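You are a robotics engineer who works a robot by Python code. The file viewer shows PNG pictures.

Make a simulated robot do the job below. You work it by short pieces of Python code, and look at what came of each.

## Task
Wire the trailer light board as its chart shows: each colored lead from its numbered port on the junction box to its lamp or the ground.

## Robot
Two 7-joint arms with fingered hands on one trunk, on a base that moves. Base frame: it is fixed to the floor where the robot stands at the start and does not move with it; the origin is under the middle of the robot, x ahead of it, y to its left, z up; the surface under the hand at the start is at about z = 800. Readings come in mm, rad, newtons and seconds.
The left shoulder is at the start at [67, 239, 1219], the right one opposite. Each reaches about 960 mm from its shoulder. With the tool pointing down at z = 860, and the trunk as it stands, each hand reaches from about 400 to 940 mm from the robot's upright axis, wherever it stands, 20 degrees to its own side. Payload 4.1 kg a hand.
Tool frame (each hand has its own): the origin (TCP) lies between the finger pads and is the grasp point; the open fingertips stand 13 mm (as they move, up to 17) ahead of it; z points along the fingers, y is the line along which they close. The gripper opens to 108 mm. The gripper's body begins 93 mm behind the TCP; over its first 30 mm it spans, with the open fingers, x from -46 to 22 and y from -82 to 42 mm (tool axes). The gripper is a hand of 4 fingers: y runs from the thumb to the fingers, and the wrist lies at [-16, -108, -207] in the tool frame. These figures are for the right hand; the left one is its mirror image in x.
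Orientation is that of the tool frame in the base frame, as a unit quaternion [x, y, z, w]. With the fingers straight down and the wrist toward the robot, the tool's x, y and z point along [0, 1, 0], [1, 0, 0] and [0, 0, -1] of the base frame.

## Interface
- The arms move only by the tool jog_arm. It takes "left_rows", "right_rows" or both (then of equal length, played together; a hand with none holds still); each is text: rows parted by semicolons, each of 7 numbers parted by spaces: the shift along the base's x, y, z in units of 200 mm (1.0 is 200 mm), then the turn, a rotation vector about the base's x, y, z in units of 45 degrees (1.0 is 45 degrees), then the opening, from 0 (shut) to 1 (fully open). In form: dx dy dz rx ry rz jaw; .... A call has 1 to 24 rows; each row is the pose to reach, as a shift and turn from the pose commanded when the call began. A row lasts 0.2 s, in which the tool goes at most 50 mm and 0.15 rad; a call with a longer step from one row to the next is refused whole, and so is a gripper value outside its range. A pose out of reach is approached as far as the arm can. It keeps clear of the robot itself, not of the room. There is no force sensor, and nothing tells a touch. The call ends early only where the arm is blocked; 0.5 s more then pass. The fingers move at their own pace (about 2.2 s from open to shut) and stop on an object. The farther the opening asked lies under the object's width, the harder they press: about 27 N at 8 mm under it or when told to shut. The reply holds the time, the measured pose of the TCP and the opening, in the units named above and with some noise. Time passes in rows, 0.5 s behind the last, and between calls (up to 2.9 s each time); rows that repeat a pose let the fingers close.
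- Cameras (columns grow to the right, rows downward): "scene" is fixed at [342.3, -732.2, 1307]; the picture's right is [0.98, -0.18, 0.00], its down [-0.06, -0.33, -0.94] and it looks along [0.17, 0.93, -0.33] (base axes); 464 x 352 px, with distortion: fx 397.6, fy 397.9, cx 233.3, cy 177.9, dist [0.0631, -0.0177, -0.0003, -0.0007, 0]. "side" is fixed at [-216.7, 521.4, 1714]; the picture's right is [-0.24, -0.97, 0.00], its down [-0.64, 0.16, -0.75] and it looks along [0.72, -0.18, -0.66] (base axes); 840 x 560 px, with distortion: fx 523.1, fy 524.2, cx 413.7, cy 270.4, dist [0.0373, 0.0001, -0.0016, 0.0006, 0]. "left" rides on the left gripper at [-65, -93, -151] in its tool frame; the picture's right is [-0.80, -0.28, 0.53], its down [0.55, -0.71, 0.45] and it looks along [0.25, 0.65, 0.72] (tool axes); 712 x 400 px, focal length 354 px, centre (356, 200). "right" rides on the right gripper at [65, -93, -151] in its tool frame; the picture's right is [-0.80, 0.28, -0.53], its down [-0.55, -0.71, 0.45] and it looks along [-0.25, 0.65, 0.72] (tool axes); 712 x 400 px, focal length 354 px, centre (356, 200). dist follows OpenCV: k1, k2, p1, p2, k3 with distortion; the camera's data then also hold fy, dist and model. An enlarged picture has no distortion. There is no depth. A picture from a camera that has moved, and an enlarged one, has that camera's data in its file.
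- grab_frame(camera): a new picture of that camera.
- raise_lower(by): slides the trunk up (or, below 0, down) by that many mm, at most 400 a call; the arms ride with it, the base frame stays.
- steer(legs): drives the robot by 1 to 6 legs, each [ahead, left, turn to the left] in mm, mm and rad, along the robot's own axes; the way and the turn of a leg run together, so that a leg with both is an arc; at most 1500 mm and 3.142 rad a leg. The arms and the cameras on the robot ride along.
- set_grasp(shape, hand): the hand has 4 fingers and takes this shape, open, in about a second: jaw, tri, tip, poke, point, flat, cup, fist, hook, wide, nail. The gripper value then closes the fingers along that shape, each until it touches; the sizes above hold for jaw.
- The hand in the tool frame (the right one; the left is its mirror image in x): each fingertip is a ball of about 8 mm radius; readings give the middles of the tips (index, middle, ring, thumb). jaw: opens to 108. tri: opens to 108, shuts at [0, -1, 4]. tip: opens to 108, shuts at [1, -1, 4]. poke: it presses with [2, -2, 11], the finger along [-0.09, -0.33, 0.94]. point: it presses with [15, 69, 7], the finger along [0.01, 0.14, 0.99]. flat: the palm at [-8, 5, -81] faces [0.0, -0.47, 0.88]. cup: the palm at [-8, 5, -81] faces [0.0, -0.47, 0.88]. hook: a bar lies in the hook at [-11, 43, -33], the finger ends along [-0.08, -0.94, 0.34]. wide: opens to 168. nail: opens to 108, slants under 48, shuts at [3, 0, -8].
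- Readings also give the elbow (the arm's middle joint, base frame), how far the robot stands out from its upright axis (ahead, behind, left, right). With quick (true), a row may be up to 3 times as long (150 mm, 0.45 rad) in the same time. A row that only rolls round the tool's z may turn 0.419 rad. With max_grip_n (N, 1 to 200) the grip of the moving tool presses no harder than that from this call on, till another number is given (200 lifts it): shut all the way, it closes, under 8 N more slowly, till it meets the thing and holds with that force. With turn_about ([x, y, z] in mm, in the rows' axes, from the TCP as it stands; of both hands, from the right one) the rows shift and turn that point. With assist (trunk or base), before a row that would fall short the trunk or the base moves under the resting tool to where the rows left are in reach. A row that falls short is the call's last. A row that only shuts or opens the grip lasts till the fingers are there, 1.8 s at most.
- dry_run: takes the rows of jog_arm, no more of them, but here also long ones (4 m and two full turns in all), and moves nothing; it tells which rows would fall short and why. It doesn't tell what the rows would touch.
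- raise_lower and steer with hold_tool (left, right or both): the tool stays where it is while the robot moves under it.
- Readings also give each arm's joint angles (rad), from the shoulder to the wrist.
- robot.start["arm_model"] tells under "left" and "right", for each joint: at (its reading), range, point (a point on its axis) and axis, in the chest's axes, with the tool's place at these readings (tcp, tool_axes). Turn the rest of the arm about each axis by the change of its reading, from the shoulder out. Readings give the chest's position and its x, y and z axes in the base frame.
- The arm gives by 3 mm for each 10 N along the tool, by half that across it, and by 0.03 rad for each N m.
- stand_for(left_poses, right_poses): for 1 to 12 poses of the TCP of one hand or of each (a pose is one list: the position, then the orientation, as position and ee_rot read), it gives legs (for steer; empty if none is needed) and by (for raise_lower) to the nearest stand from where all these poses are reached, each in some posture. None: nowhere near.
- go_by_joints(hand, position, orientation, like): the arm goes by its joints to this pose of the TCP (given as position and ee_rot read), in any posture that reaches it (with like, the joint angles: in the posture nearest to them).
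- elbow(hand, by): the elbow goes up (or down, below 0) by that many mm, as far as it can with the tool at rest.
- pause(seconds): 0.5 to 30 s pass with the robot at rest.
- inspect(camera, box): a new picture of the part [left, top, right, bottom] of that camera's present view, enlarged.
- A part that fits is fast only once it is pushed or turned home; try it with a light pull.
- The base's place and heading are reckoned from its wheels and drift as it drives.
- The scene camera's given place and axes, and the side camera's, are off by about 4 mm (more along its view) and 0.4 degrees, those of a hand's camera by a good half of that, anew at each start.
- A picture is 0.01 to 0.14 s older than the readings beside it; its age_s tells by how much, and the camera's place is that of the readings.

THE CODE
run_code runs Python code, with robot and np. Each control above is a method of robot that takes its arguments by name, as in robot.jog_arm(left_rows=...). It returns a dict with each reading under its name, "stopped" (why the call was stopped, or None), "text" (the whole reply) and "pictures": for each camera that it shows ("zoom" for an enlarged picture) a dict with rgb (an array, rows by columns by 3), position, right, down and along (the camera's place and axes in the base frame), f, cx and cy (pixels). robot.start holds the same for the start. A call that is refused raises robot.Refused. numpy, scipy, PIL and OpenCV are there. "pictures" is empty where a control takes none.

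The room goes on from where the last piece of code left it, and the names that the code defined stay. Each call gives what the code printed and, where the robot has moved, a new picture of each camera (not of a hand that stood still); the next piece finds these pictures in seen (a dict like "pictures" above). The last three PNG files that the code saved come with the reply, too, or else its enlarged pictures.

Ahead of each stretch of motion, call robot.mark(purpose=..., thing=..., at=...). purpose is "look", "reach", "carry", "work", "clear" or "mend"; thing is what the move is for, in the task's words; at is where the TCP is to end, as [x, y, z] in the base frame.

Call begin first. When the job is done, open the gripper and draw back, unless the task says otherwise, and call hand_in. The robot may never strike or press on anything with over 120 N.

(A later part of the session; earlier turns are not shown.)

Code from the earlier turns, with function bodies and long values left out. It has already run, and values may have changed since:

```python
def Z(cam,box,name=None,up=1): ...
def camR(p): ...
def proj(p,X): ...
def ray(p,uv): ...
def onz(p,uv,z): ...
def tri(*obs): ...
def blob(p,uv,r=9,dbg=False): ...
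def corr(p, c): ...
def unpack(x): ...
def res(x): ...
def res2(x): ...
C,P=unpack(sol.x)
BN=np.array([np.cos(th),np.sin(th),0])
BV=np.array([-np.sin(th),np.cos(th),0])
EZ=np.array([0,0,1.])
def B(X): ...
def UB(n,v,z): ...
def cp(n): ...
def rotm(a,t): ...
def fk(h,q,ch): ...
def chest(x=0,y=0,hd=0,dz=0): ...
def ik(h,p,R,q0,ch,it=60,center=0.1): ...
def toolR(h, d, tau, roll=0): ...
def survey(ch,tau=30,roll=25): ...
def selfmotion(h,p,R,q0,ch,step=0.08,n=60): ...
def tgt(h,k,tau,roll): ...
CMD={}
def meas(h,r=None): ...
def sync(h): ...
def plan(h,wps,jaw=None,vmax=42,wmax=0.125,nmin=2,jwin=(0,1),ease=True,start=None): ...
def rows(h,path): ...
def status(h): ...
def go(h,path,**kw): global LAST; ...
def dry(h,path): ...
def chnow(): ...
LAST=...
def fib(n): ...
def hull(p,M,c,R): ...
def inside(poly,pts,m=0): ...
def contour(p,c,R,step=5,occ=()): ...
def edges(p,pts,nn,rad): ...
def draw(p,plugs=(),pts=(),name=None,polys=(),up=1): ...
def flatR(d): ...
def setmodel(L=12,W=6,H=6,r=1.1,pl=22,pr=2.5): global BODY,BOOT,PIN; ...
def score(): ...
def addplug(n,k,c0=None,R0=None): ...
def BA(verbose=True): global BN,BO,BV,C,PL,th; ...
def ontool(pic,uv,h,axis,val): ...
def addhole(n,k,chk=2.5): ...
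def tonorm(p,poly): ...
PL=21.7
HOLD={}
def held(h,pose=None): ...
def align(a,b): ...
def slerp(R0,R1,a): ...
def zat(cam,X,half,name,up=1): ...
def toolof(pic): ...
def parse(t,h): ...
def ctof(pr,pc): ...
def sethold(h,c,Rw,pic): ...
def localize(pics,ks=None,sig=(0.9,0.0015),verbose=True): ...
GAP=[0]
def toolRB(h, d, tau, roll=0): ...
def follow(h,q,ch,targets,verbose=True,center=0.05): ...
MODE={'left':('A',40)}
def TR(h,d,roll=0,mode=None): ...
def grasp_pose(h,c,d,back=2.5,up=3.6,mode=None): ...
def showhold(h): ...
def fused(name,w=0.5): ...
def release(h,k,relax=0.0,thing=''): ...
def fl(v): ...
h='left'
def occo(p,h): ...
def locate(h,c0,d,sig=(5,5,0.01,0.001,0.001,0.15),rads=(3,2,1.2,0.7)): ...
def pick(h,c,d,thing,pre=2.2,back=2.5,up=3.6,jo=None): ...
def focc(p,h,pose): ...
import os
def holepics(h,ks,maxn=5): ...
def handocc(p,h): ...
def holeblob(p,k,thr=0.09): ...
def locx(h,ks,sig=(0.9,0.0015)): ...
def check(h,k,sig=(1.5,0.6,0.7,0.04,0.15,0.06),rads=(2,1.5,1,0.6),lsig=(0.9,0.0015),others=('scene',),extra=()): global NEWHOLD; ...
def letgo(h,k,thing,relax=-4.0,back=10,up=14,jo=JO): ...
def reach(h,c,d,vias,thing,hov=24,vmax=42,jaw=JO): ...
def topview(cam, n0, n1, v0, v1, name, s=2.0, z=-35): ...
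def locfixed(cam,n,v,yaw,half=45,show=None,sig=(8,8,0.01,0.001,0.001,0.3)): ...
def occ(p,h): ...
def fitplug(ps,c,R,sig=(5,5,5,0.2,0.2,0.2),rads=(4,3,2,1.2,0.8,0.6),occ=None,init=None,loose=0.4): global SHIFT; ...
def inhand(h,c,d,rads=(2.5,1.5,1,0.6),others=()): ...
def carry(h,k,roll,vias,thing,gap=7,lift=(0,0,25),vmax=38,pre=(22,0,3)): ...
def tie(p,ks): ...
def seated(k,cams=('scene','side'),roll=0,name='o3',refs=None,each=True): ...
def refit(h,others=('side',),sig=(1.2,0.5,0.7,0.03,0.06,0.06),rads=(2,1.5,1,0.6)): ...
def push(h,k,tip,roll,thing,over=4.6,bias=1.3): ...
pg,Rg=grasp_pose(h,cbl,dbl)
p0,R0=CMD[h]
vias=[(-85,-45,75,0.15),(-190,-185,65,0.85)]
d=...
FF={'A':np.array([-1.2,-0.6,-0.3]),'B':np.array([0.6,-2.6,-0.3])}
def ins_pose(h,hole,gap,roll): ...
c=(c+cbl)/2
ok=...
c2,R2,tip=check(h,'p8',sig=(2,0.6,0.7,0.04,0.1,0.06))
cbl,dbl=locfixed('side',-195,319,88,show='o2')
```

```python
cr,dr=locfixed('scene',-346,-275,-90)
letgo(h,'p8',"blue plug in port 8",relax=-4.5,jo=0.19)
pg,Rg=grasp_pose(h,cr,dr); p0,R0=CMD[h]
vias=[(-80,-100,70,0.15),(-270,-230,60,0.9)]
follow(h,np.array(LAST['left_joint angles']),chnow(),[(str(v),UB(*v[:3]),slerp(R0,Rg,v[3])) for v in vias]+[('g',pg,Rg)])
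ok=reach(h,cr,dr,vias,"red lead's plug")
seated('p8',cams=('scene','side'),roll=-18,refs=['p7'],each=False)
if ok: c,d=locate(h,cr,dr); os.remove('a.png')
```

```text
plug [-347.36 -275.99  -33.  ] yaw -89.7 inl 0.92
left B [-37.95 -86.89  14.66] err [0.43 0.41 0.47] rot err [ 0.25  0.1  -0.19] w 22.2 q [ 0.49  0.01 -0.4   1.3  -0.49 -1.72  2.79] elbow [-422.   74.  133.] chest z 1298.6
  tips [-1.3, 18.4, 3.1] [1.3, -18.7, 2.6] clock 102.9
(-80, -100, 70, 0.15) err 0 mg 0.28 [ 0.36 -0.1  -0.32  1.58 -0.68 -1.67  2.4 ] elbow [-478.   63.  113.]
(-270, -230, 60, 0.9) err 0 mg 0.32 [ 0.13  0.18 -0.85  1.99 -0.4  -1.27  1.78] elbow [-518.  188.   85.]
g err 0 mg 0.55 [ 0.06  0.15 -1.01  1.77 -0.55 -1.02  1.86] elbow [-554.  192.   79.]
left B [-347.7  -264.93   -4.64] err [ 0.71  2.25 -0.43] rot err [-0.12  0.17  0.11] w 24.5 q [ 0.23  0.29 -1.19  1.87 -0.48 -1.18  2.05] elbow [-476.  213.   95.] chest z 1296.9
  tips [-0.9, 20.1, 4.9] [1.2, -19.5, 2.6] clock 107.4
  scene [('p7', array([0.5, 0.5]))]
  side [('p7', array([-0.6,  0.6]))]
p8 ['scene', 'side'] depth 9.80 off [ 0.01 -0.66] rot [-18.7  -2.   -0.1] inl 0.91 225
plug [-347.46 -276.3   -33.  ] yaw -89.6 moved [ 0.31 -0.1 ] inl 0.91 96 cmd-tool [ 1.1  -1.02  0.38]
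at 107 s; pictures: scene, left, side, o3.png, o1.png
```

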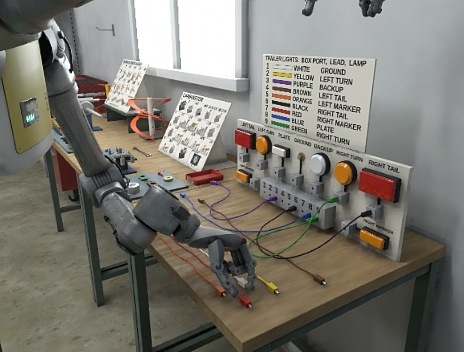

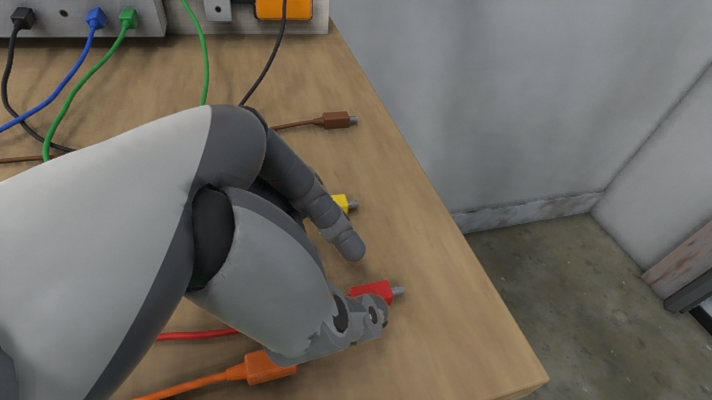

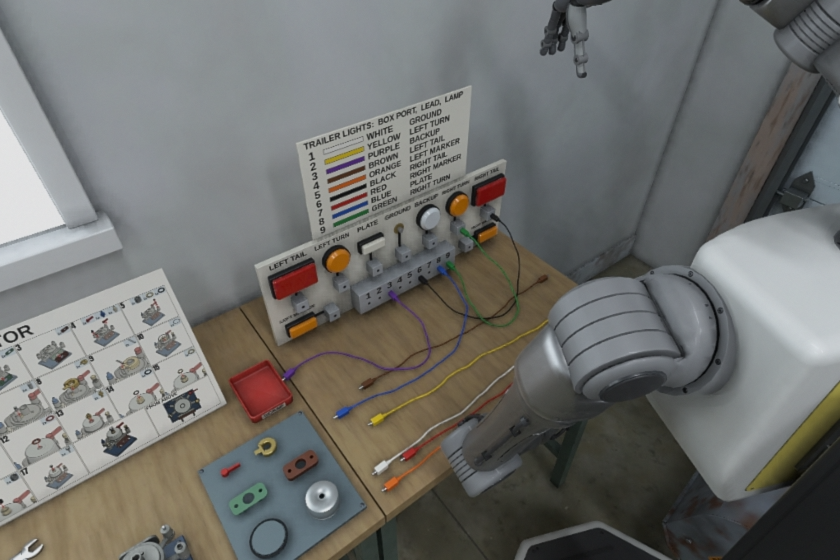

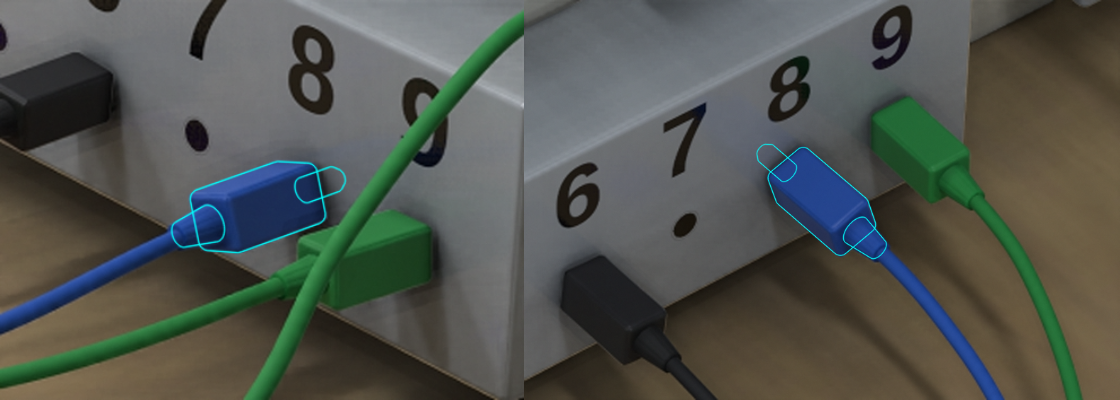

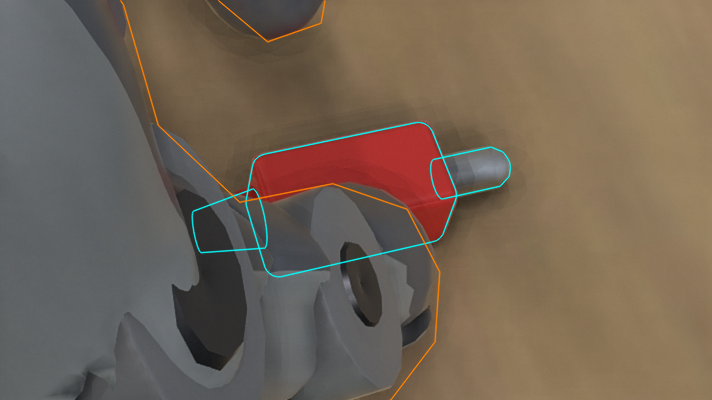

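```python
c=(c+cr)/2
pick(h,c,d,"red lead's plug",back=3.0); inhand(h,c,d)
if 11<LAST[h+'_width']<17.5:
    ok=carry(h,'p7',5,[(-335,-235,90,0.1),(-230,-130,135,0.45),(-125,-68,85,0.9)],"red lead to port 7",gap=9,lift=(0,2,25),pre=(28,0,18))
    if ok: c2,R2,tip=check(h,'p7',sig=(1,0.5,0.6,0.04,0.1,0.05))
```

```text
left B [-347.84 -269.64  -27.04] err [0.06 1.71 1.17] rot err [-0.12  0.17  0.01] w 15.9 q [ 0.22  0.27 -1.18  1.79 -0.5  -1.12  2.08] elbow [-486.  211.   94.] chest z 1296.9
  tips [-1.6, 11.6, 3.2] [-0.7, -10.7, 1.6] clock 109.7
 hold: centre [ 6.77  0.85 -4.67] tip [28.3  -1.78 -5.13] rpy [ 0.8   1.18 -6.97]
 fit [ 0.67 -0.15 -0.09] shift [0. 0. 0.] inl 0.79 86
left B [-41.11 -62.67   4.26] err [-2.5  -0.8  -0.09] rot err [-0.07 -0.19 -0.11] w 12.8 q [ 0.53 -0.01 -0.42  1.13 -0.62 -1.79  2.79] elbow [-414.   61.  142.] chest z 1299.1
  tips [-0.5, 11.2, 3.4] [-1.3, -10.9, 1.2] clock 114.5
 loc ['p7', 'p5', 'BACK', 'p4', 'GND'] [ 0.94  1.21 -1.15] [-0.03  0.01 -0.04] res 0.10
hand tip [-10.98   1.72  -0.36] axis [ 1.    0.08 -0.  ] slip [-0.66 -0.39 -0.58] [-0.6 -0.3  4.5] inl 0.95 81
both tip [-10.85   1.92  -0.61] axis [1.   0.08 0.01] slip [-0.53 -0.18 -1.03] [-1.  -0.9  4.5] inl 0.91 116
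 tool-cmd [-0.06  1.14  0.52]
at 114 s; pictures: scene, left, side, o2.png, o1.png
```

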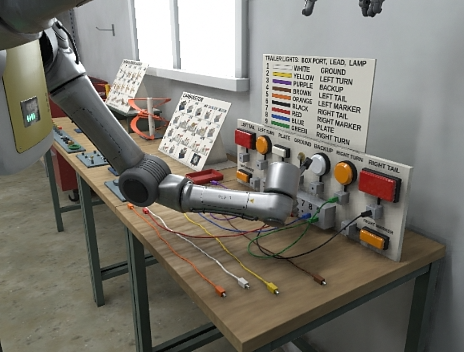

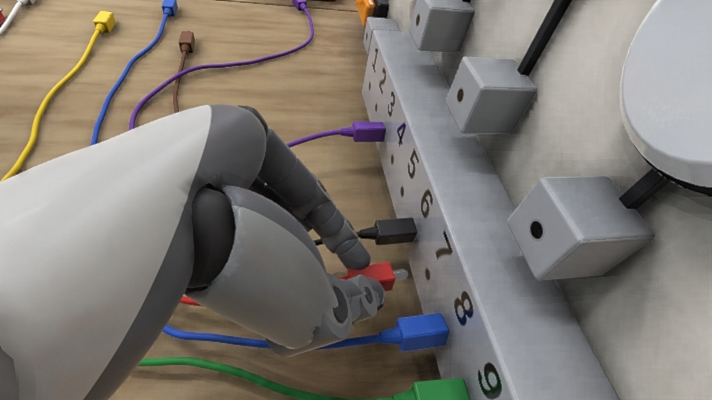

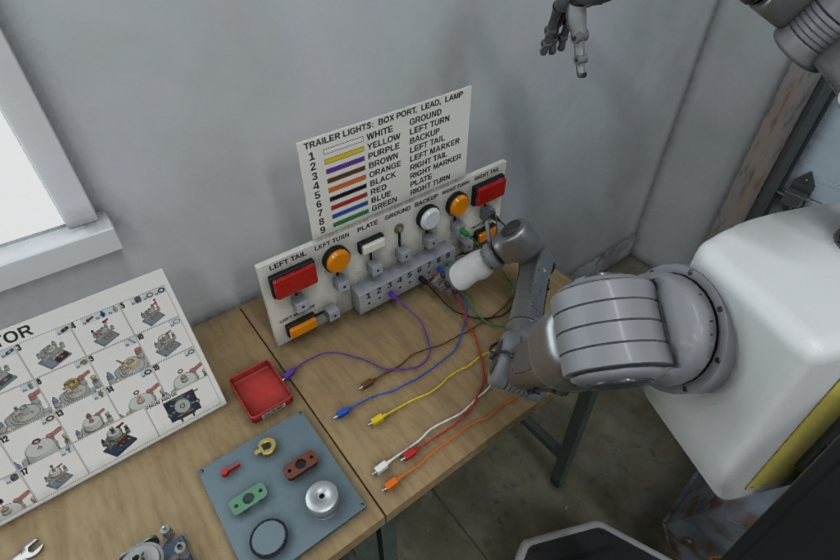

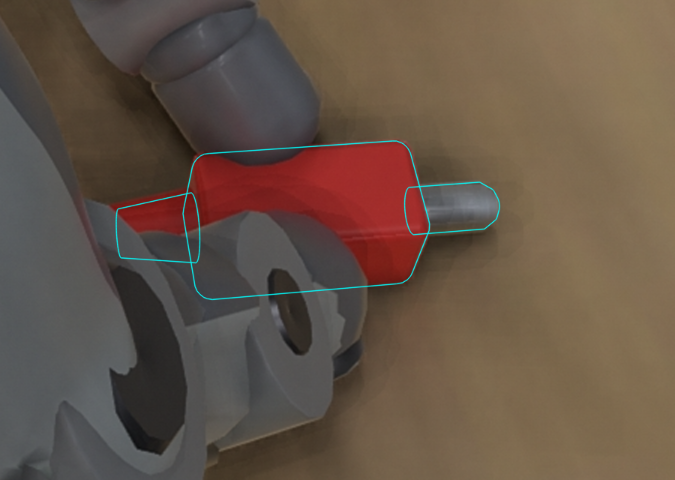

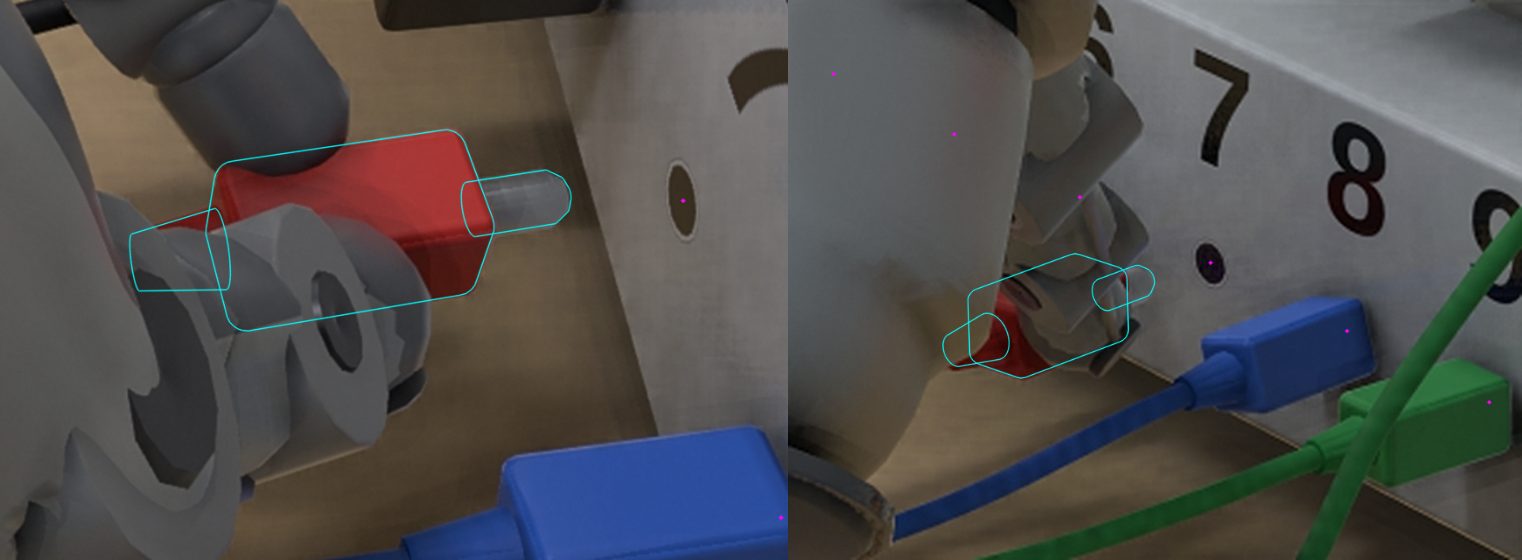

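```python
def square(h,k,c2,R2,gap=4.0):
    p0,R0=CMD[h]; A=align(R2[:,0],BN); t=c2+R2[:,0]*PL
    p1=P[k]-BN*gap+A@(p0-t); GAP[0]=gap
    return go(h,plan(h,[(p1,A@R0)],vmax=5,wmax=0.05,ease=False))
HOLD[h]=NEWHOLD
square(h,'p7',c2,R2); c2,R2,tip=check(h,'p7',sig=(1,0.5,0.6,0.04,0.1,0.05))
```

```text
left B [-30.63 -62.52   5.06] err [ 1.29 -0.86 -0.14] rot err [0.33 0.1  0.2 ] w 12.8 q [ 0.52  0.01 -0.43  1.16 -0.6  -1.76  2.73] elbow [-415.   70.  140.] chest z 1299.1
  tips [-0.8, 10.0, 3.3] [-1.3, -10.9, 1.2] clock 115.4
 loc ['p7', 'p5', 'BACK', 'p4', 'GND'] [-0.1   1.02  0.56] [-0.02 -0.03  0.01] res 0.05
hand tip [-2.46  0.34 -0.73] axis [ 1.    0.01 -0.03] slip [0.11 0.05 0.07] [-0.7  1.7  0.6] inl 0.94 81
both tip [-2.4   0.38 -0.76] axis [ 1.    0.01 -0.02] slip [ 0.16  0.14 -0.1 ] [-0.6  1.3  0.4] inl 0.86 118
 tool-cmd [1.47 1.05 0.36]
at 115 s; pictures: scene, left, side, o1.png
```

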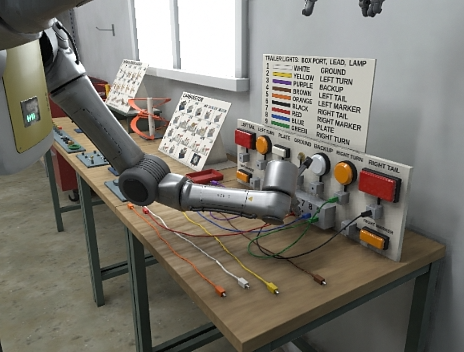

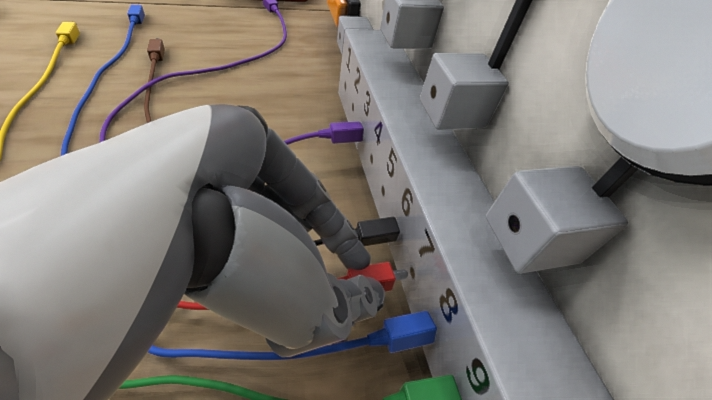

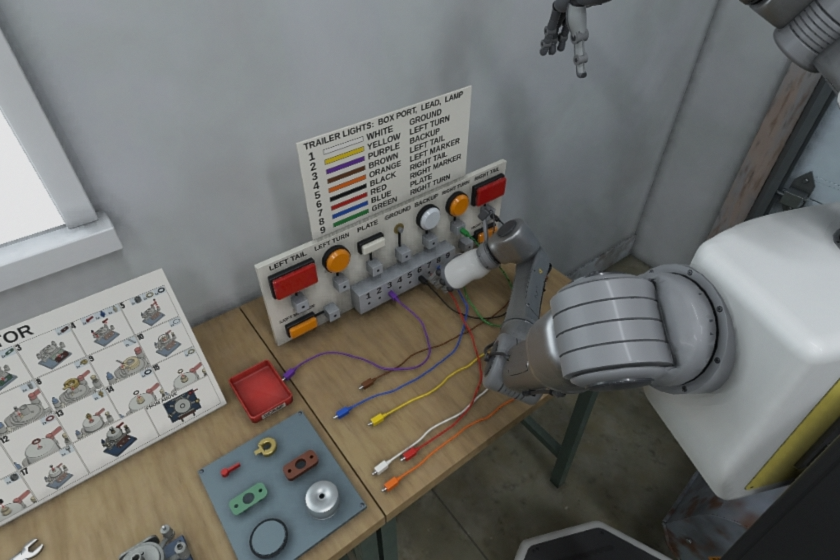

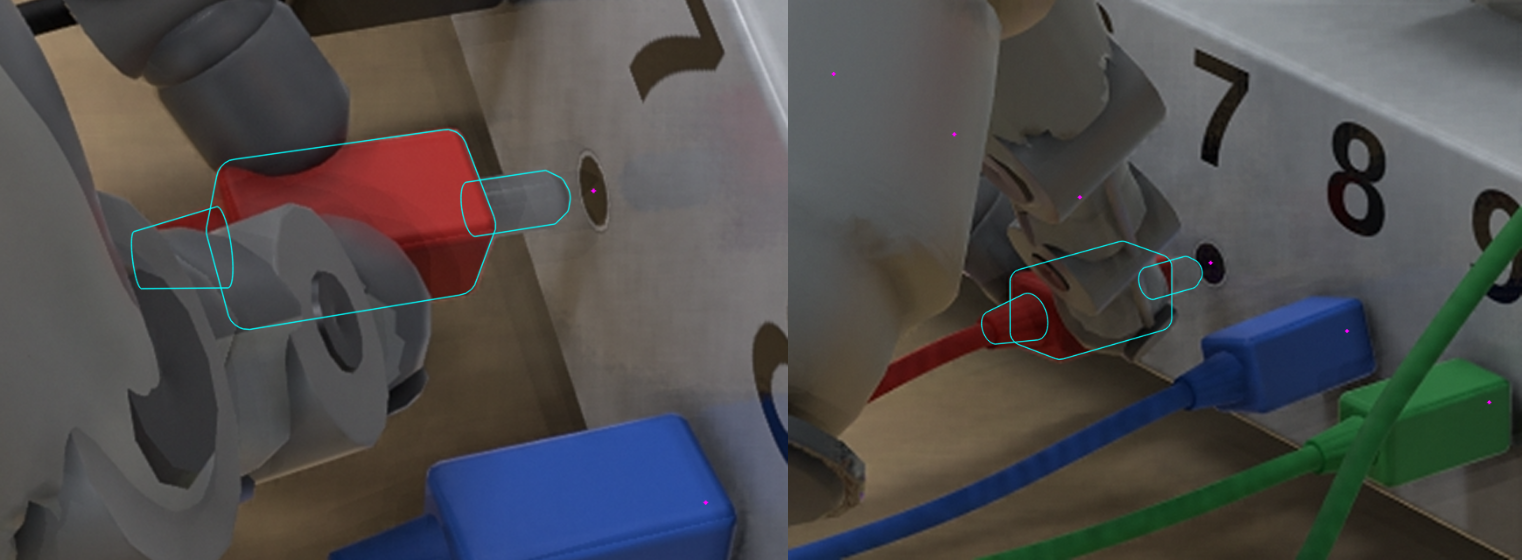

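```python
HOLD[h]=NEWHOLD
push(h,'p7',tip,5,"red plug into port 7",over=4.8,bias=1.4)
c2,R2,tip=check(h,'p7',sig=(2,0.6,0.7,0.04,0.1,0.06))
zat('side',UB(-345,262,-33),70,'b');
```

```text
left B [-18.11 -61.38   4.96] err [-3.39  0.78  0.39] rot err [ 0.19 -0.05  0.01] w 13.0 q [ 0.55  0.02 -0.42  1.11 -0.59 -1.72  2.74] elbow [-404.   67.  142.] chest z 1298.3
  tips [-1.1, 11.6, 3.4] [-1.3, -10.9, 1.2] clock 117.2
 loc ['p5', 'BACK', 'p4', 'GND', 'p2'] [ 0.72  0.74 -0.98] [ 0.01 -0.04 -0.02] res 0.09
hand tip [ 9.77  0.2  -0.45] axis [ 1.    0.01 -0.03] slip [-0.86  0.2   0.1 ] [-0.3  0.2  0.4] inl 0.98 46
both tip [ 9.79  0.24 -0.41] axis [ 1.    0.01 -0.02] slip [-0.84  0.21  0.02] [-0.1 -0.1  0.5] inl 0.89 84
 tool-cmd [-2.7   1.19  1.29]
at 117 s; pictures: scene, left, side, o1.png, b.png
```

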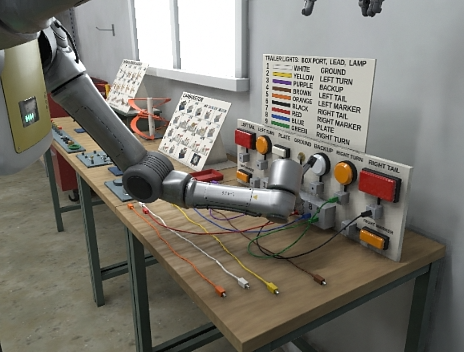

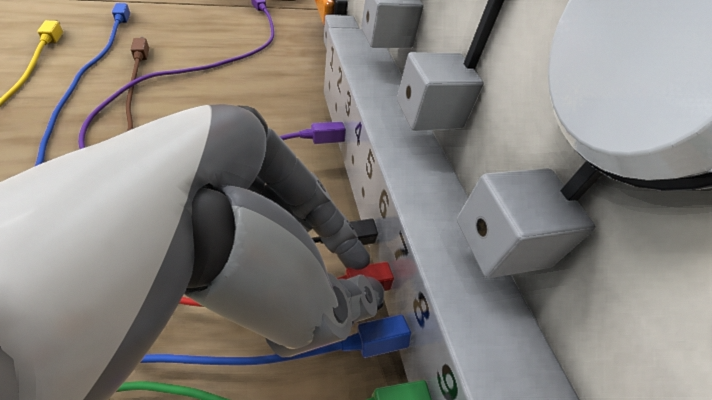

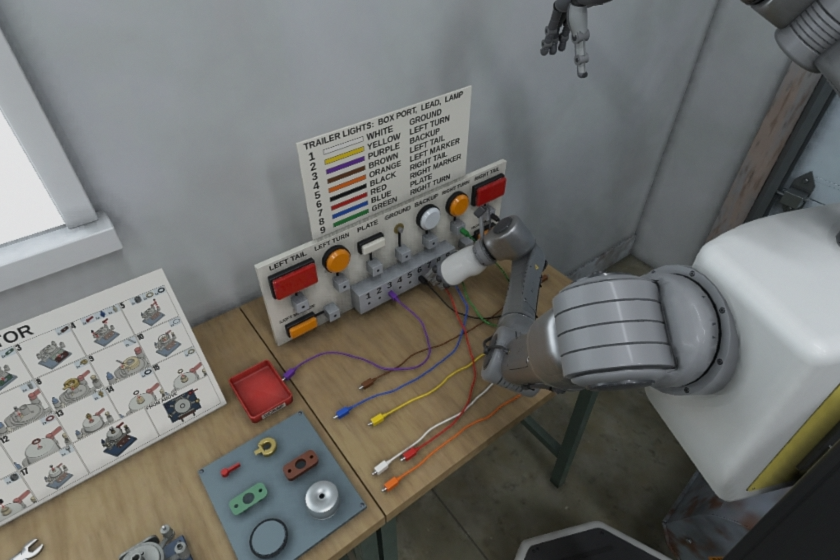

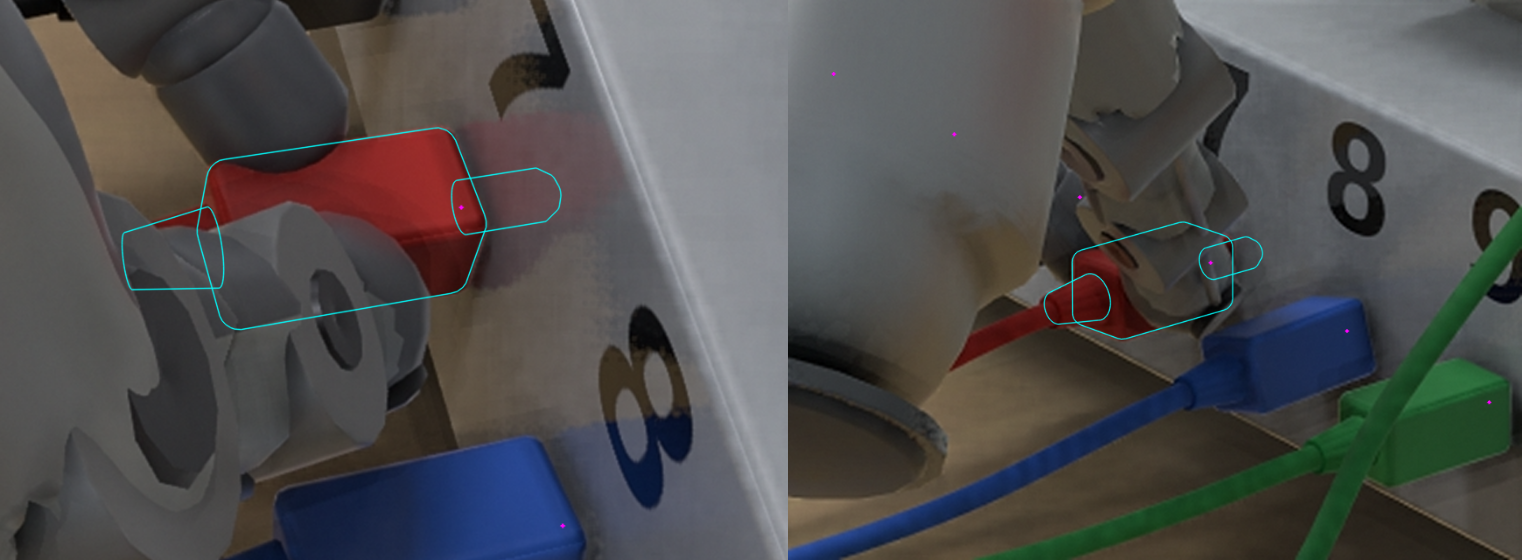

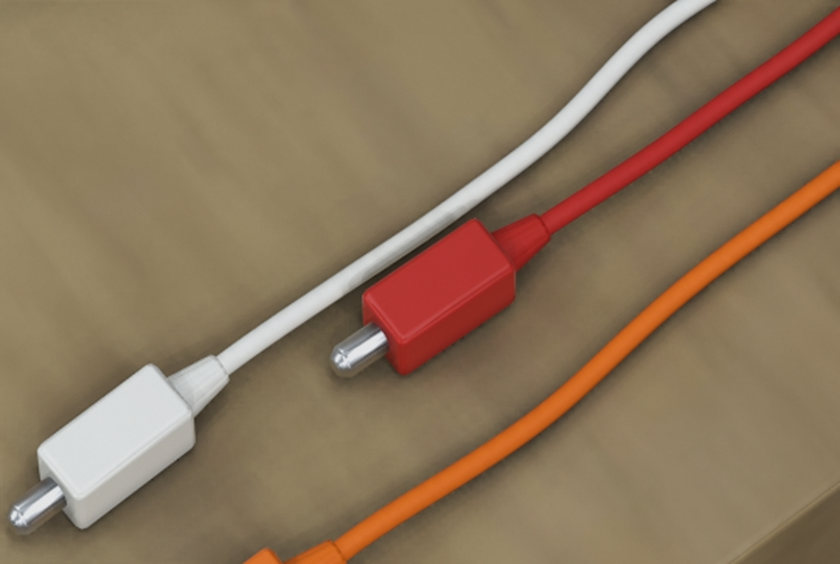

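```python
cr,dr=locfixed('side',-347,263,88)
letgo(h,'p7',"red plug in port 7",relax=-4.5,jo=0.175,back=8,up=18)
MODE[h]=('B',45)
pg,Rg=grasp_pose(h,cr,dr); p0,R0=CMD[h]; Rm=toolR(h,-BV,5); Rm2=toolR(h,-BV,-22)
vias=[(-85,-45,80,slerp(R0,Rm,0.25)),(-200,100,90,Rm),(-305,220,45,Rm2)]
follow(h,np.array(LAST['left_joint angles']),chnow(),[(str(v[:3]),UB(*v[:3]),v[3]) for v in vias]+[('g',pg,Rg)])
ok=reach(h,cr-BN*3,dr,vias,"red lead's other plug",jaw=0.19)
if ok: c,d=locate(h,cr,dr); os.remove('a.png')
Z('right',[40,225,260,400],'br'); Z('scene',[245,180,400,298],'b',2);
```

```text
plug [-349.48  261.49  -33.  ] yaw 89.1 inl 0.84
left B [-38.39 -61.1   17.96] err [ 0.47  0.4  -0.32] rot err [ 0.25 -0.15 -0.1 ] w 17.3 q [ 0.5   0.01 -0.42  1.22 -0.62 -1.78  2.7 ] elbow [-419.   71.  135.] chest z 1298.5
  tips [0.5, 15.1, 4.1] [0.2, -16.4, 2.8] clock 118.9
(-85, -45, 80) err 0 mg 0.23 [ 0.33 -0.05 -0.32  1.63 -0.79 -1.72  2.02] elbow [-477.   86.  107.]
(-200, 100, 90) err 0 mg 0.15 [-0.03  0.44 -0.23  2.36  0.04 -1.68  0.82] elbow [-526.  316.  110.]
(-305, 220, 45) err 0 mg 0.08 [-0.37  0.47 -0.37  2.42 -0.42 -1.68  0.63] elbow [-648.  368.  129.]
g err 0 mg 0.13 [-0.51  0.29 -0.43  2.1  -0.9  -1.48  0.54] elbow [-727.  325.  126.]
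left B [-352.49  254.01   -1.34] err [ 1.11 -0.01  1.66] rot err [-0.13  0.1  -0.05] w 21.2 q [-0.26  0.76 -0.87  2.24 -0.62 -1.94  0.95] elbow [-582.  437.  174.] chest z 1297.6
  tips [-0.3, 18.1, 3.9] [1.0, -18.1, 3.1] clock 124.6
plug [-350.68  258.05  -33.  ] yaw 89.1 moved [-3.46  1.15] inl 0.88 121 cmd-tool [ 0.12 -0.23  0.77]
at 125 s; pictures: scene, left, side, o1.png, br.png, b.png
```

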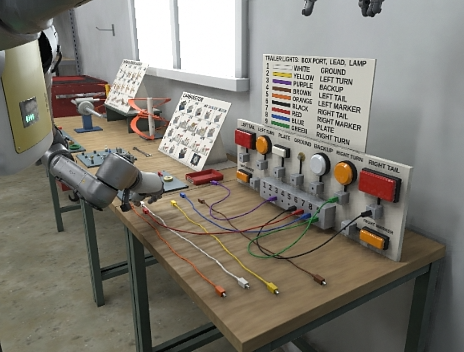

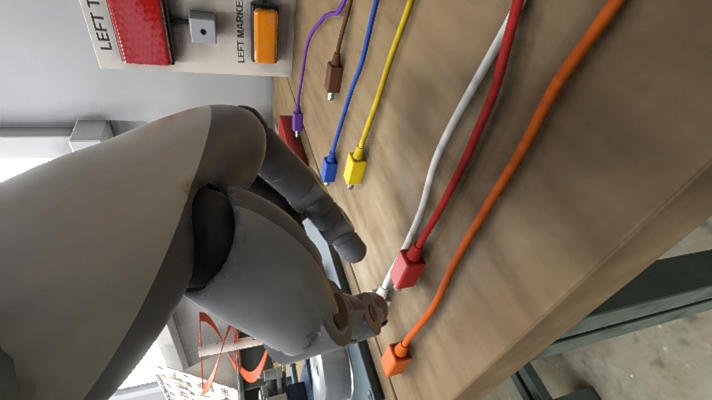

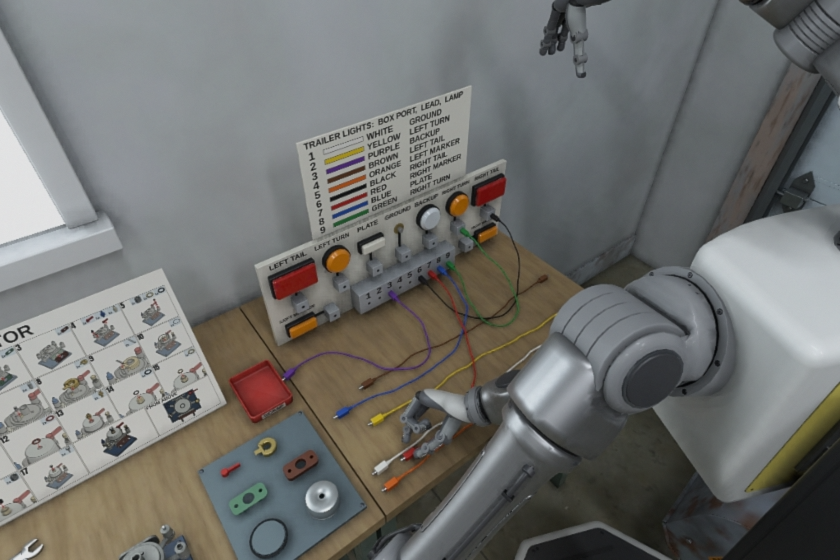

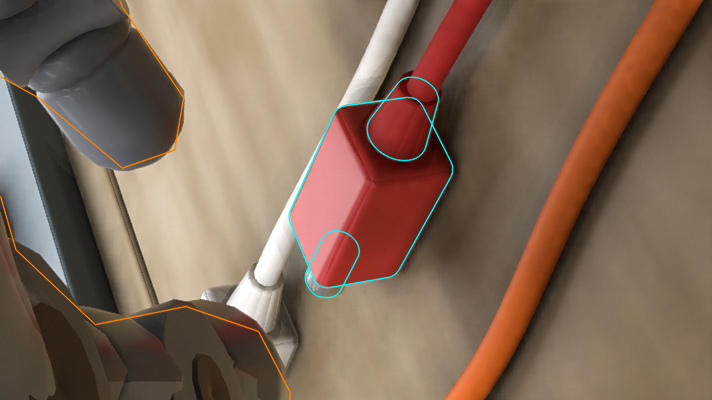

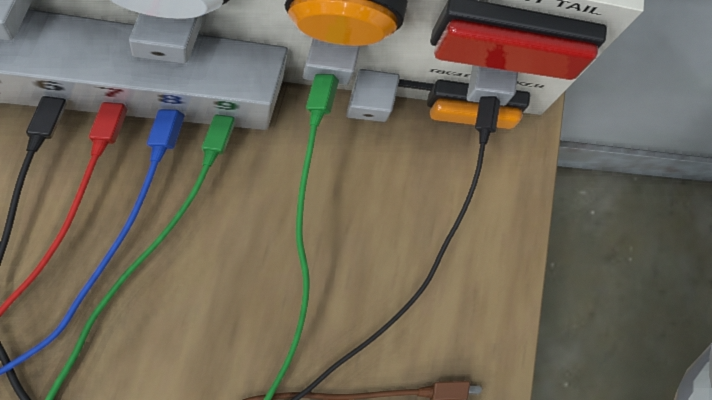

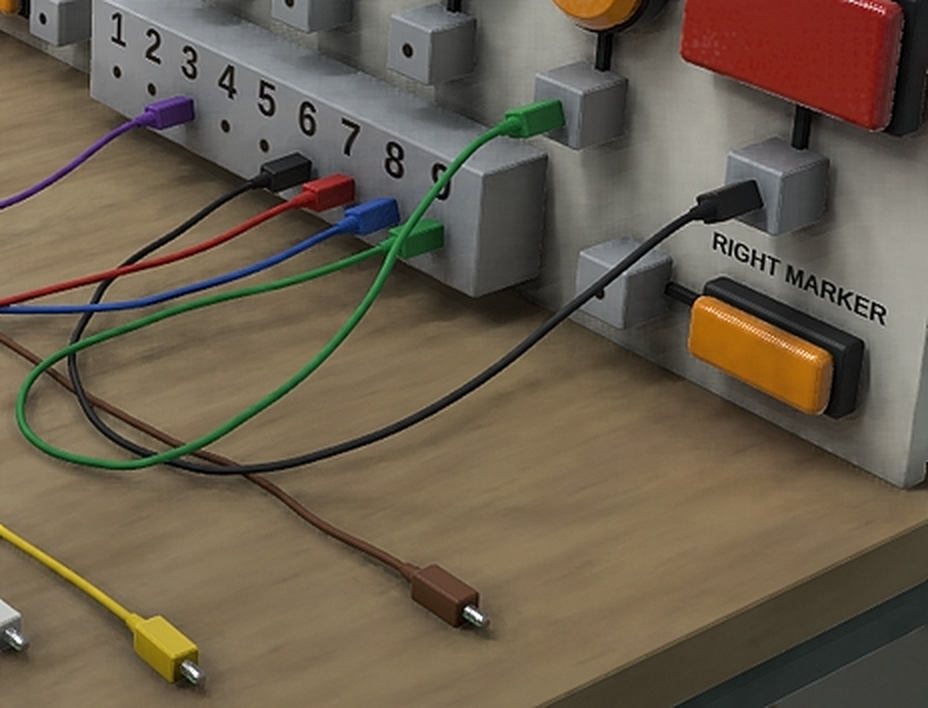

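```python
def strand(pa,la,pb,lb):
    lb=np.array(lb,float); t=np.linspace(0,len(lb)-1,300); LB=np.c_[np.interp(t,range(len(lb)),lb[:,0]),np.interp(t,range(len(lb)),lb[:,1])]
    for uv in la:
        best=min((tri((pa,uv),(pb,u)) for u in LB),key=lambda z:z[1][0]); print(B(best[0]).round(0),end=' ')
    print()
strand(cp('br'),[(314,127),(303,180),(300,230),(306,280),(298,335),(272,392)],cp('b'),np.array([(503,129),(460,160),(420,210),(380,280),(320,355),(240,420),(160,460),(100,465)])/2)
strand(cp('br'),[(483,145),(468,200),(435,265),(395,318),(340,360),(302,396)],cp('b'),np.array([(695,213),(640,250),(560,318),(480,380),(390,432),(300,462),(220,470),(160,458)])/2)
c=cr-BN*3.3
pick(h,c,dr,"red lead's other plug",pre=2.6,back=4.5,up=3.2); inhand(h,cr,dr,others=('side',))
```

```text
[ -21. -173.   74.] [ -52. -175.   62.] [ -78. -180.   46.] [-105. -191.   32.] [-135. -195.   13.] [-166. -189.   -7.] 
[ -22. -276.   74.] [ -56. -274.   62.] [ -95. -264.   35.] [-125. -249.   10.] [-148. -223.  -13.] [-168. -207.  -23.] 
left B [-352.02  255.66  -26.94] err [ 1.85 -0.36  0.46] rot err [-0.13  0.1  -0.05] w 13.9 q [-0.35  0.65 -0.76  2.14 -0.7  -1.8   0.88] elbow [-625.  417.  157.] chest z 1297.9
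  tips [-1.3, 11.6, 3.3] [-0.9, -11.5, 2.3] clock 126.1
 hold: centre [ 2.43 -1.94 -4.12] tip [24.08 -0.58 -3.95] rpy [ 1.06 -0.4   3.61]
 fit [-2.39 -0.95  0.56] shift [-0.03  1.34 -0.06] inl 0.74 180
at 126 s; pictures: scene, left, side, o2.png
```

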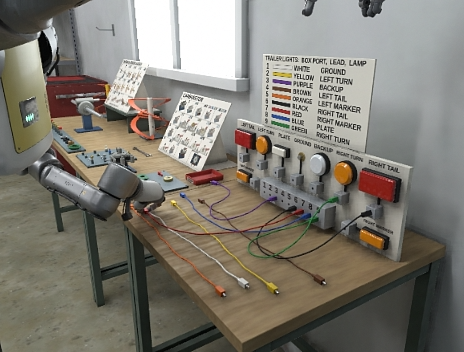

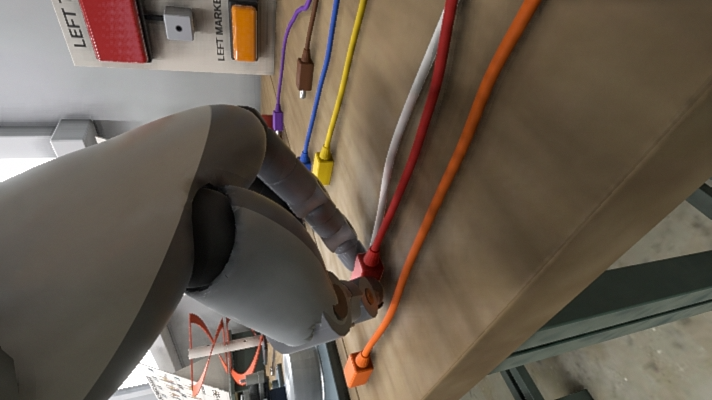

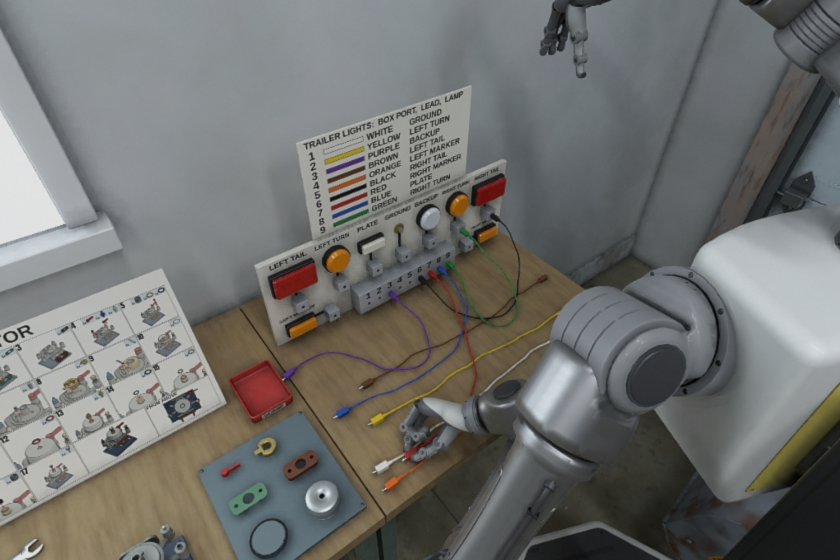

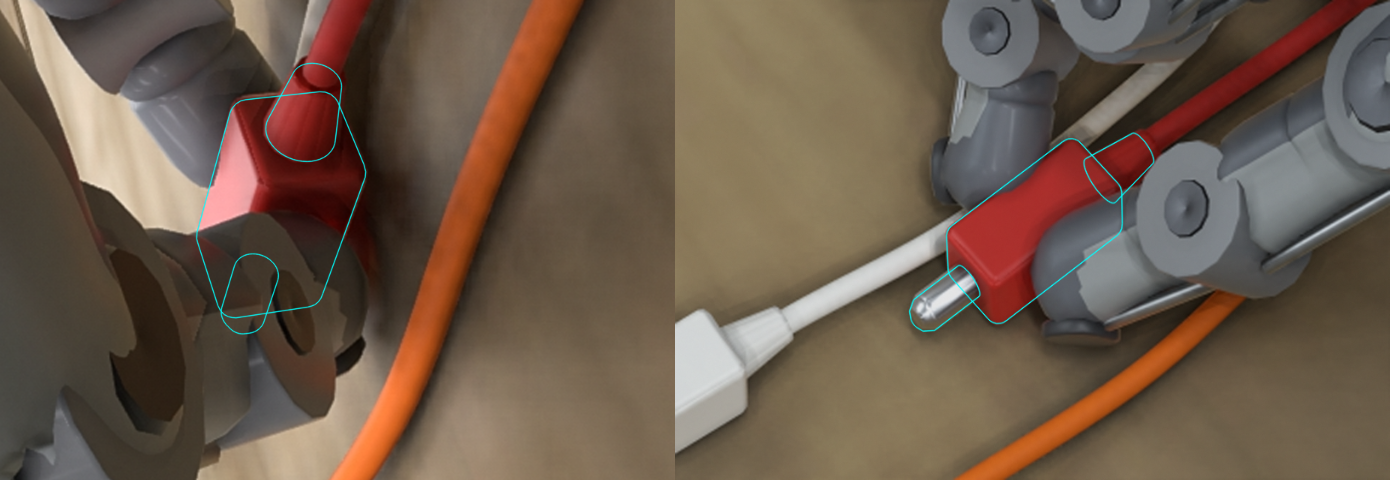

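```python
pi_,Ri=ins_pose(h,P['RMARK'],8,22); p0,R0=CMD[h]
robot.mark(purpose="carry",thing="red lead to the right marker lamp",at=fl(pi_))
path=plan(h,[(p0+EZ*18,R0),(UB(-335,235,35),slerp(R0,Ri,0.08))],vmax=20)
r=robot.dry_run(left_rows=rows(h,path)); print(r['text'][:50])
if 'every row' in r['text']: go(h,path); refit(h)
```

```text
every row is in reach
left fingertips at the last 
left B [-333.05  234.99   33.96] err [ 1.95 -0.01 -1.04] rot err [-0.12  0.06  0.03] w 10.5 q [-0.38  0.49 -0.6   2.29 -0.8  -1.74  0.47] elbow [-655.  375.  132.] chest z 1297.8
  tips [-1.3, 11.6, 3.3] [-1.0, -9.5, 2.6] clock 127.9
 hold: centre [ 2.44 -2.17 -4.4 ] tip [24.08 -0.64 -3.96] rpy [ 1.92 -1.1   4.08]
 fit [-0.   -0.24 -0.28] shift [-0.51  0.98 -0.45] inl 0.77 177
at 128 s; pictures: scene, left, side, o2.png
```

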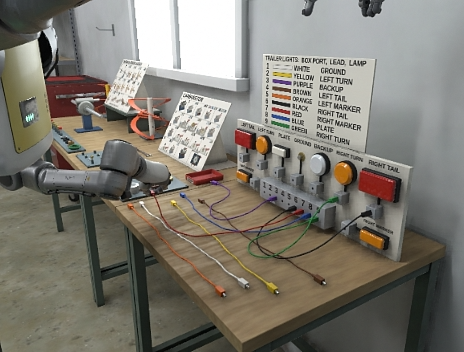

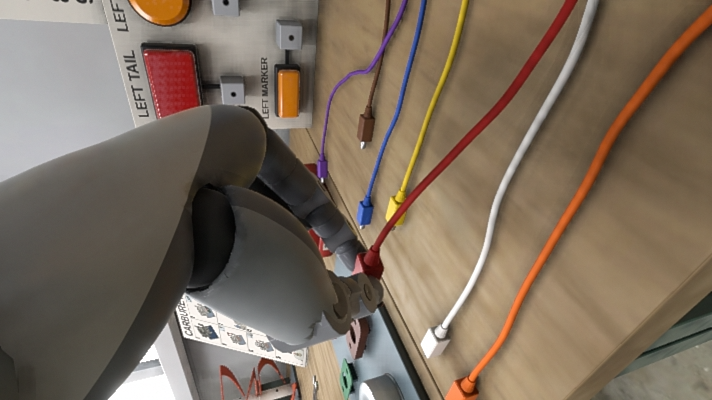

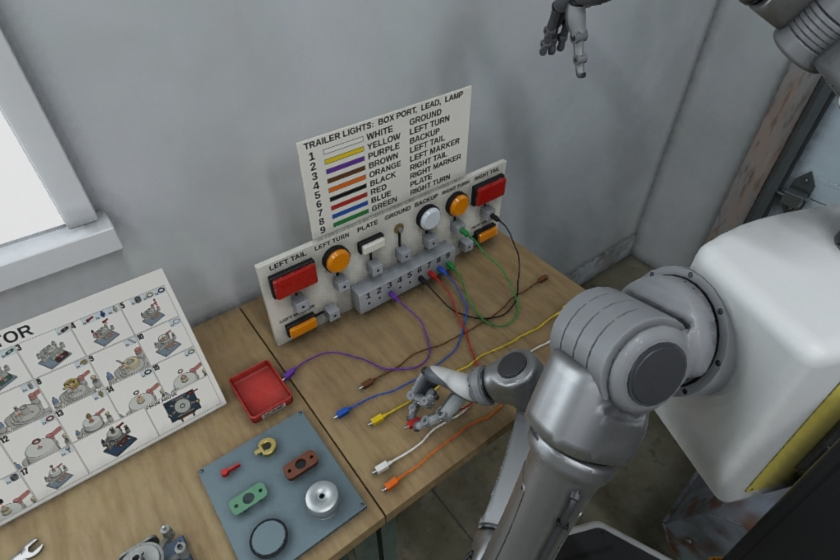

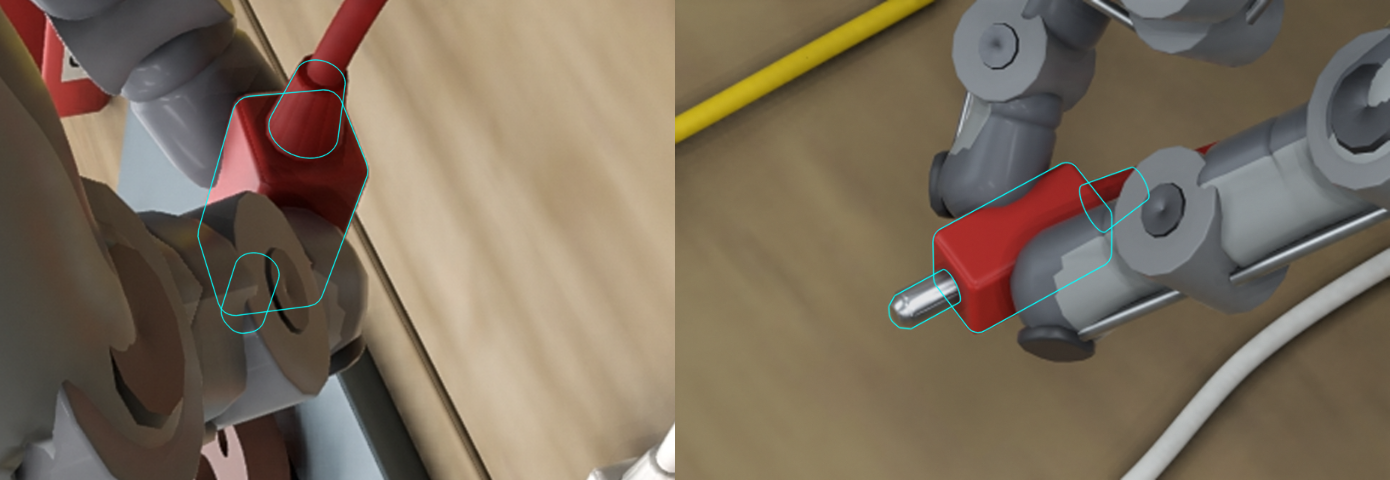

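```python
def runpath(h,path):
    r=robot.dry_run(**{h+'_rows':rows(h,path if len(path)<=24 else [path[int(round(i))] for i in np.linspace(0,len(path)-1,24)])})
    if 'every row' not in r['text']: print(r['text']); return False
    return go(h,path)
pi_,Ri=ins_pose(h,P['RMARK'],8,22); p0,R0=CMD[h]; print(B(pi_))
wps=[(UB(-270,110,105),slerp(R0,Ri,0.4)),(UB(-190,-110,110),slerp(R0,Ri,0.85)),(UB(-125,-218,55),Ri),(UB(-70,-218,18),Ri),(pi_-BN*14-BV*2+EZ*2,Ri),(pi_,Ri)]
follow(h,np.array(LAST['left_joint angles']),chnow(),[(str(B(p).round(0)),p,R) for p,R in wps])
path=plan(h,wps,vmax=36); print(len(path))
if runpath(h,path):
    GAP[0]=8; c2,R2,tip=check(h,'RMARK',sig=(1,0.5,0.6,0.04,0.05,0.04))
    zat('right',P['RMARK']-BN*10,50,'br'); pr,info=tie(cp('br'),['RMARK']); print(info); draw(pr,[(c2,R2)],pts=[P['RMARK']],name='br')
```

```text
[ -19.29 -207.1     6.7 ]
[-270.  110.  105.] err 0 mg 0.12 [-0.17  0.23 -0.56  2.39 -0.66 -1.63 -0.35] elbow [-614.  260.   84.]
[-190. -110.  110.] err 0 mg 0.15 [ 0.26  0.11 -0.61  2.09 -0.21 -1.64 -0.75] elbow [-479.  144.   96.]
[-125. -218.   55.] err 0 mg 0.4 [ 0.52  0.17 -0.72  1.68  0.07 -1.37 -0.71] elbow [-392.  118.  140.]
[ -70. -218.   18.] err 0 mg 0.59 [ 0.61  0.25 -0.79  1.48  0.18 -1.17 -0.65] elbow [-353.  127.  166.]
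[ -33. -209.    9.] err 0 mg 0.66 [ 0.68  0.31 -0.83  1.38  0.26 -1.07 -0.64] elbow [-329.  132.  187.]
[ -19. -207.    7.] err 0 mg 0.71 [ 0.72  0.34 -0.88  1.33  0.31 -1.02 -0.62] elbow [-316.  134.  199.]
21
left B [ -19.64 -207.41    7.26] err [-0.35 -0.31  0.57] rot err [-0.03  0.1   0.24] w 10.5 q [ 0.67  0.27 -0.76  1.34  0.24 -1.07 -0.71] elbow [-338.  124.  184.] chest z 1298.8
  tips [-0.9, 11.5, 2.6] [-1.0, -9.5, 2.6] clock 132.6
 no holes
hand tip [-11.05  -0.82  -1.74] axis [1. 0. 0.] slip [-0.6   0.01 -0.21] [-0.7 -0.3  0. ] inl 0.69 78
both tip [-11.05  -0.84  -1.77] axis [1. 0. 0.] slip [-0.6  -0.02 -0.24] [-0.8 -0.4  0. ] inl 0.69 89
 tool-cmd [-3.05  1.59 -1.34]
[('RMARK', array([-2.3,  1.5]))]
at 133 s; pictures: scene, left, side, o1.png, br.png
```

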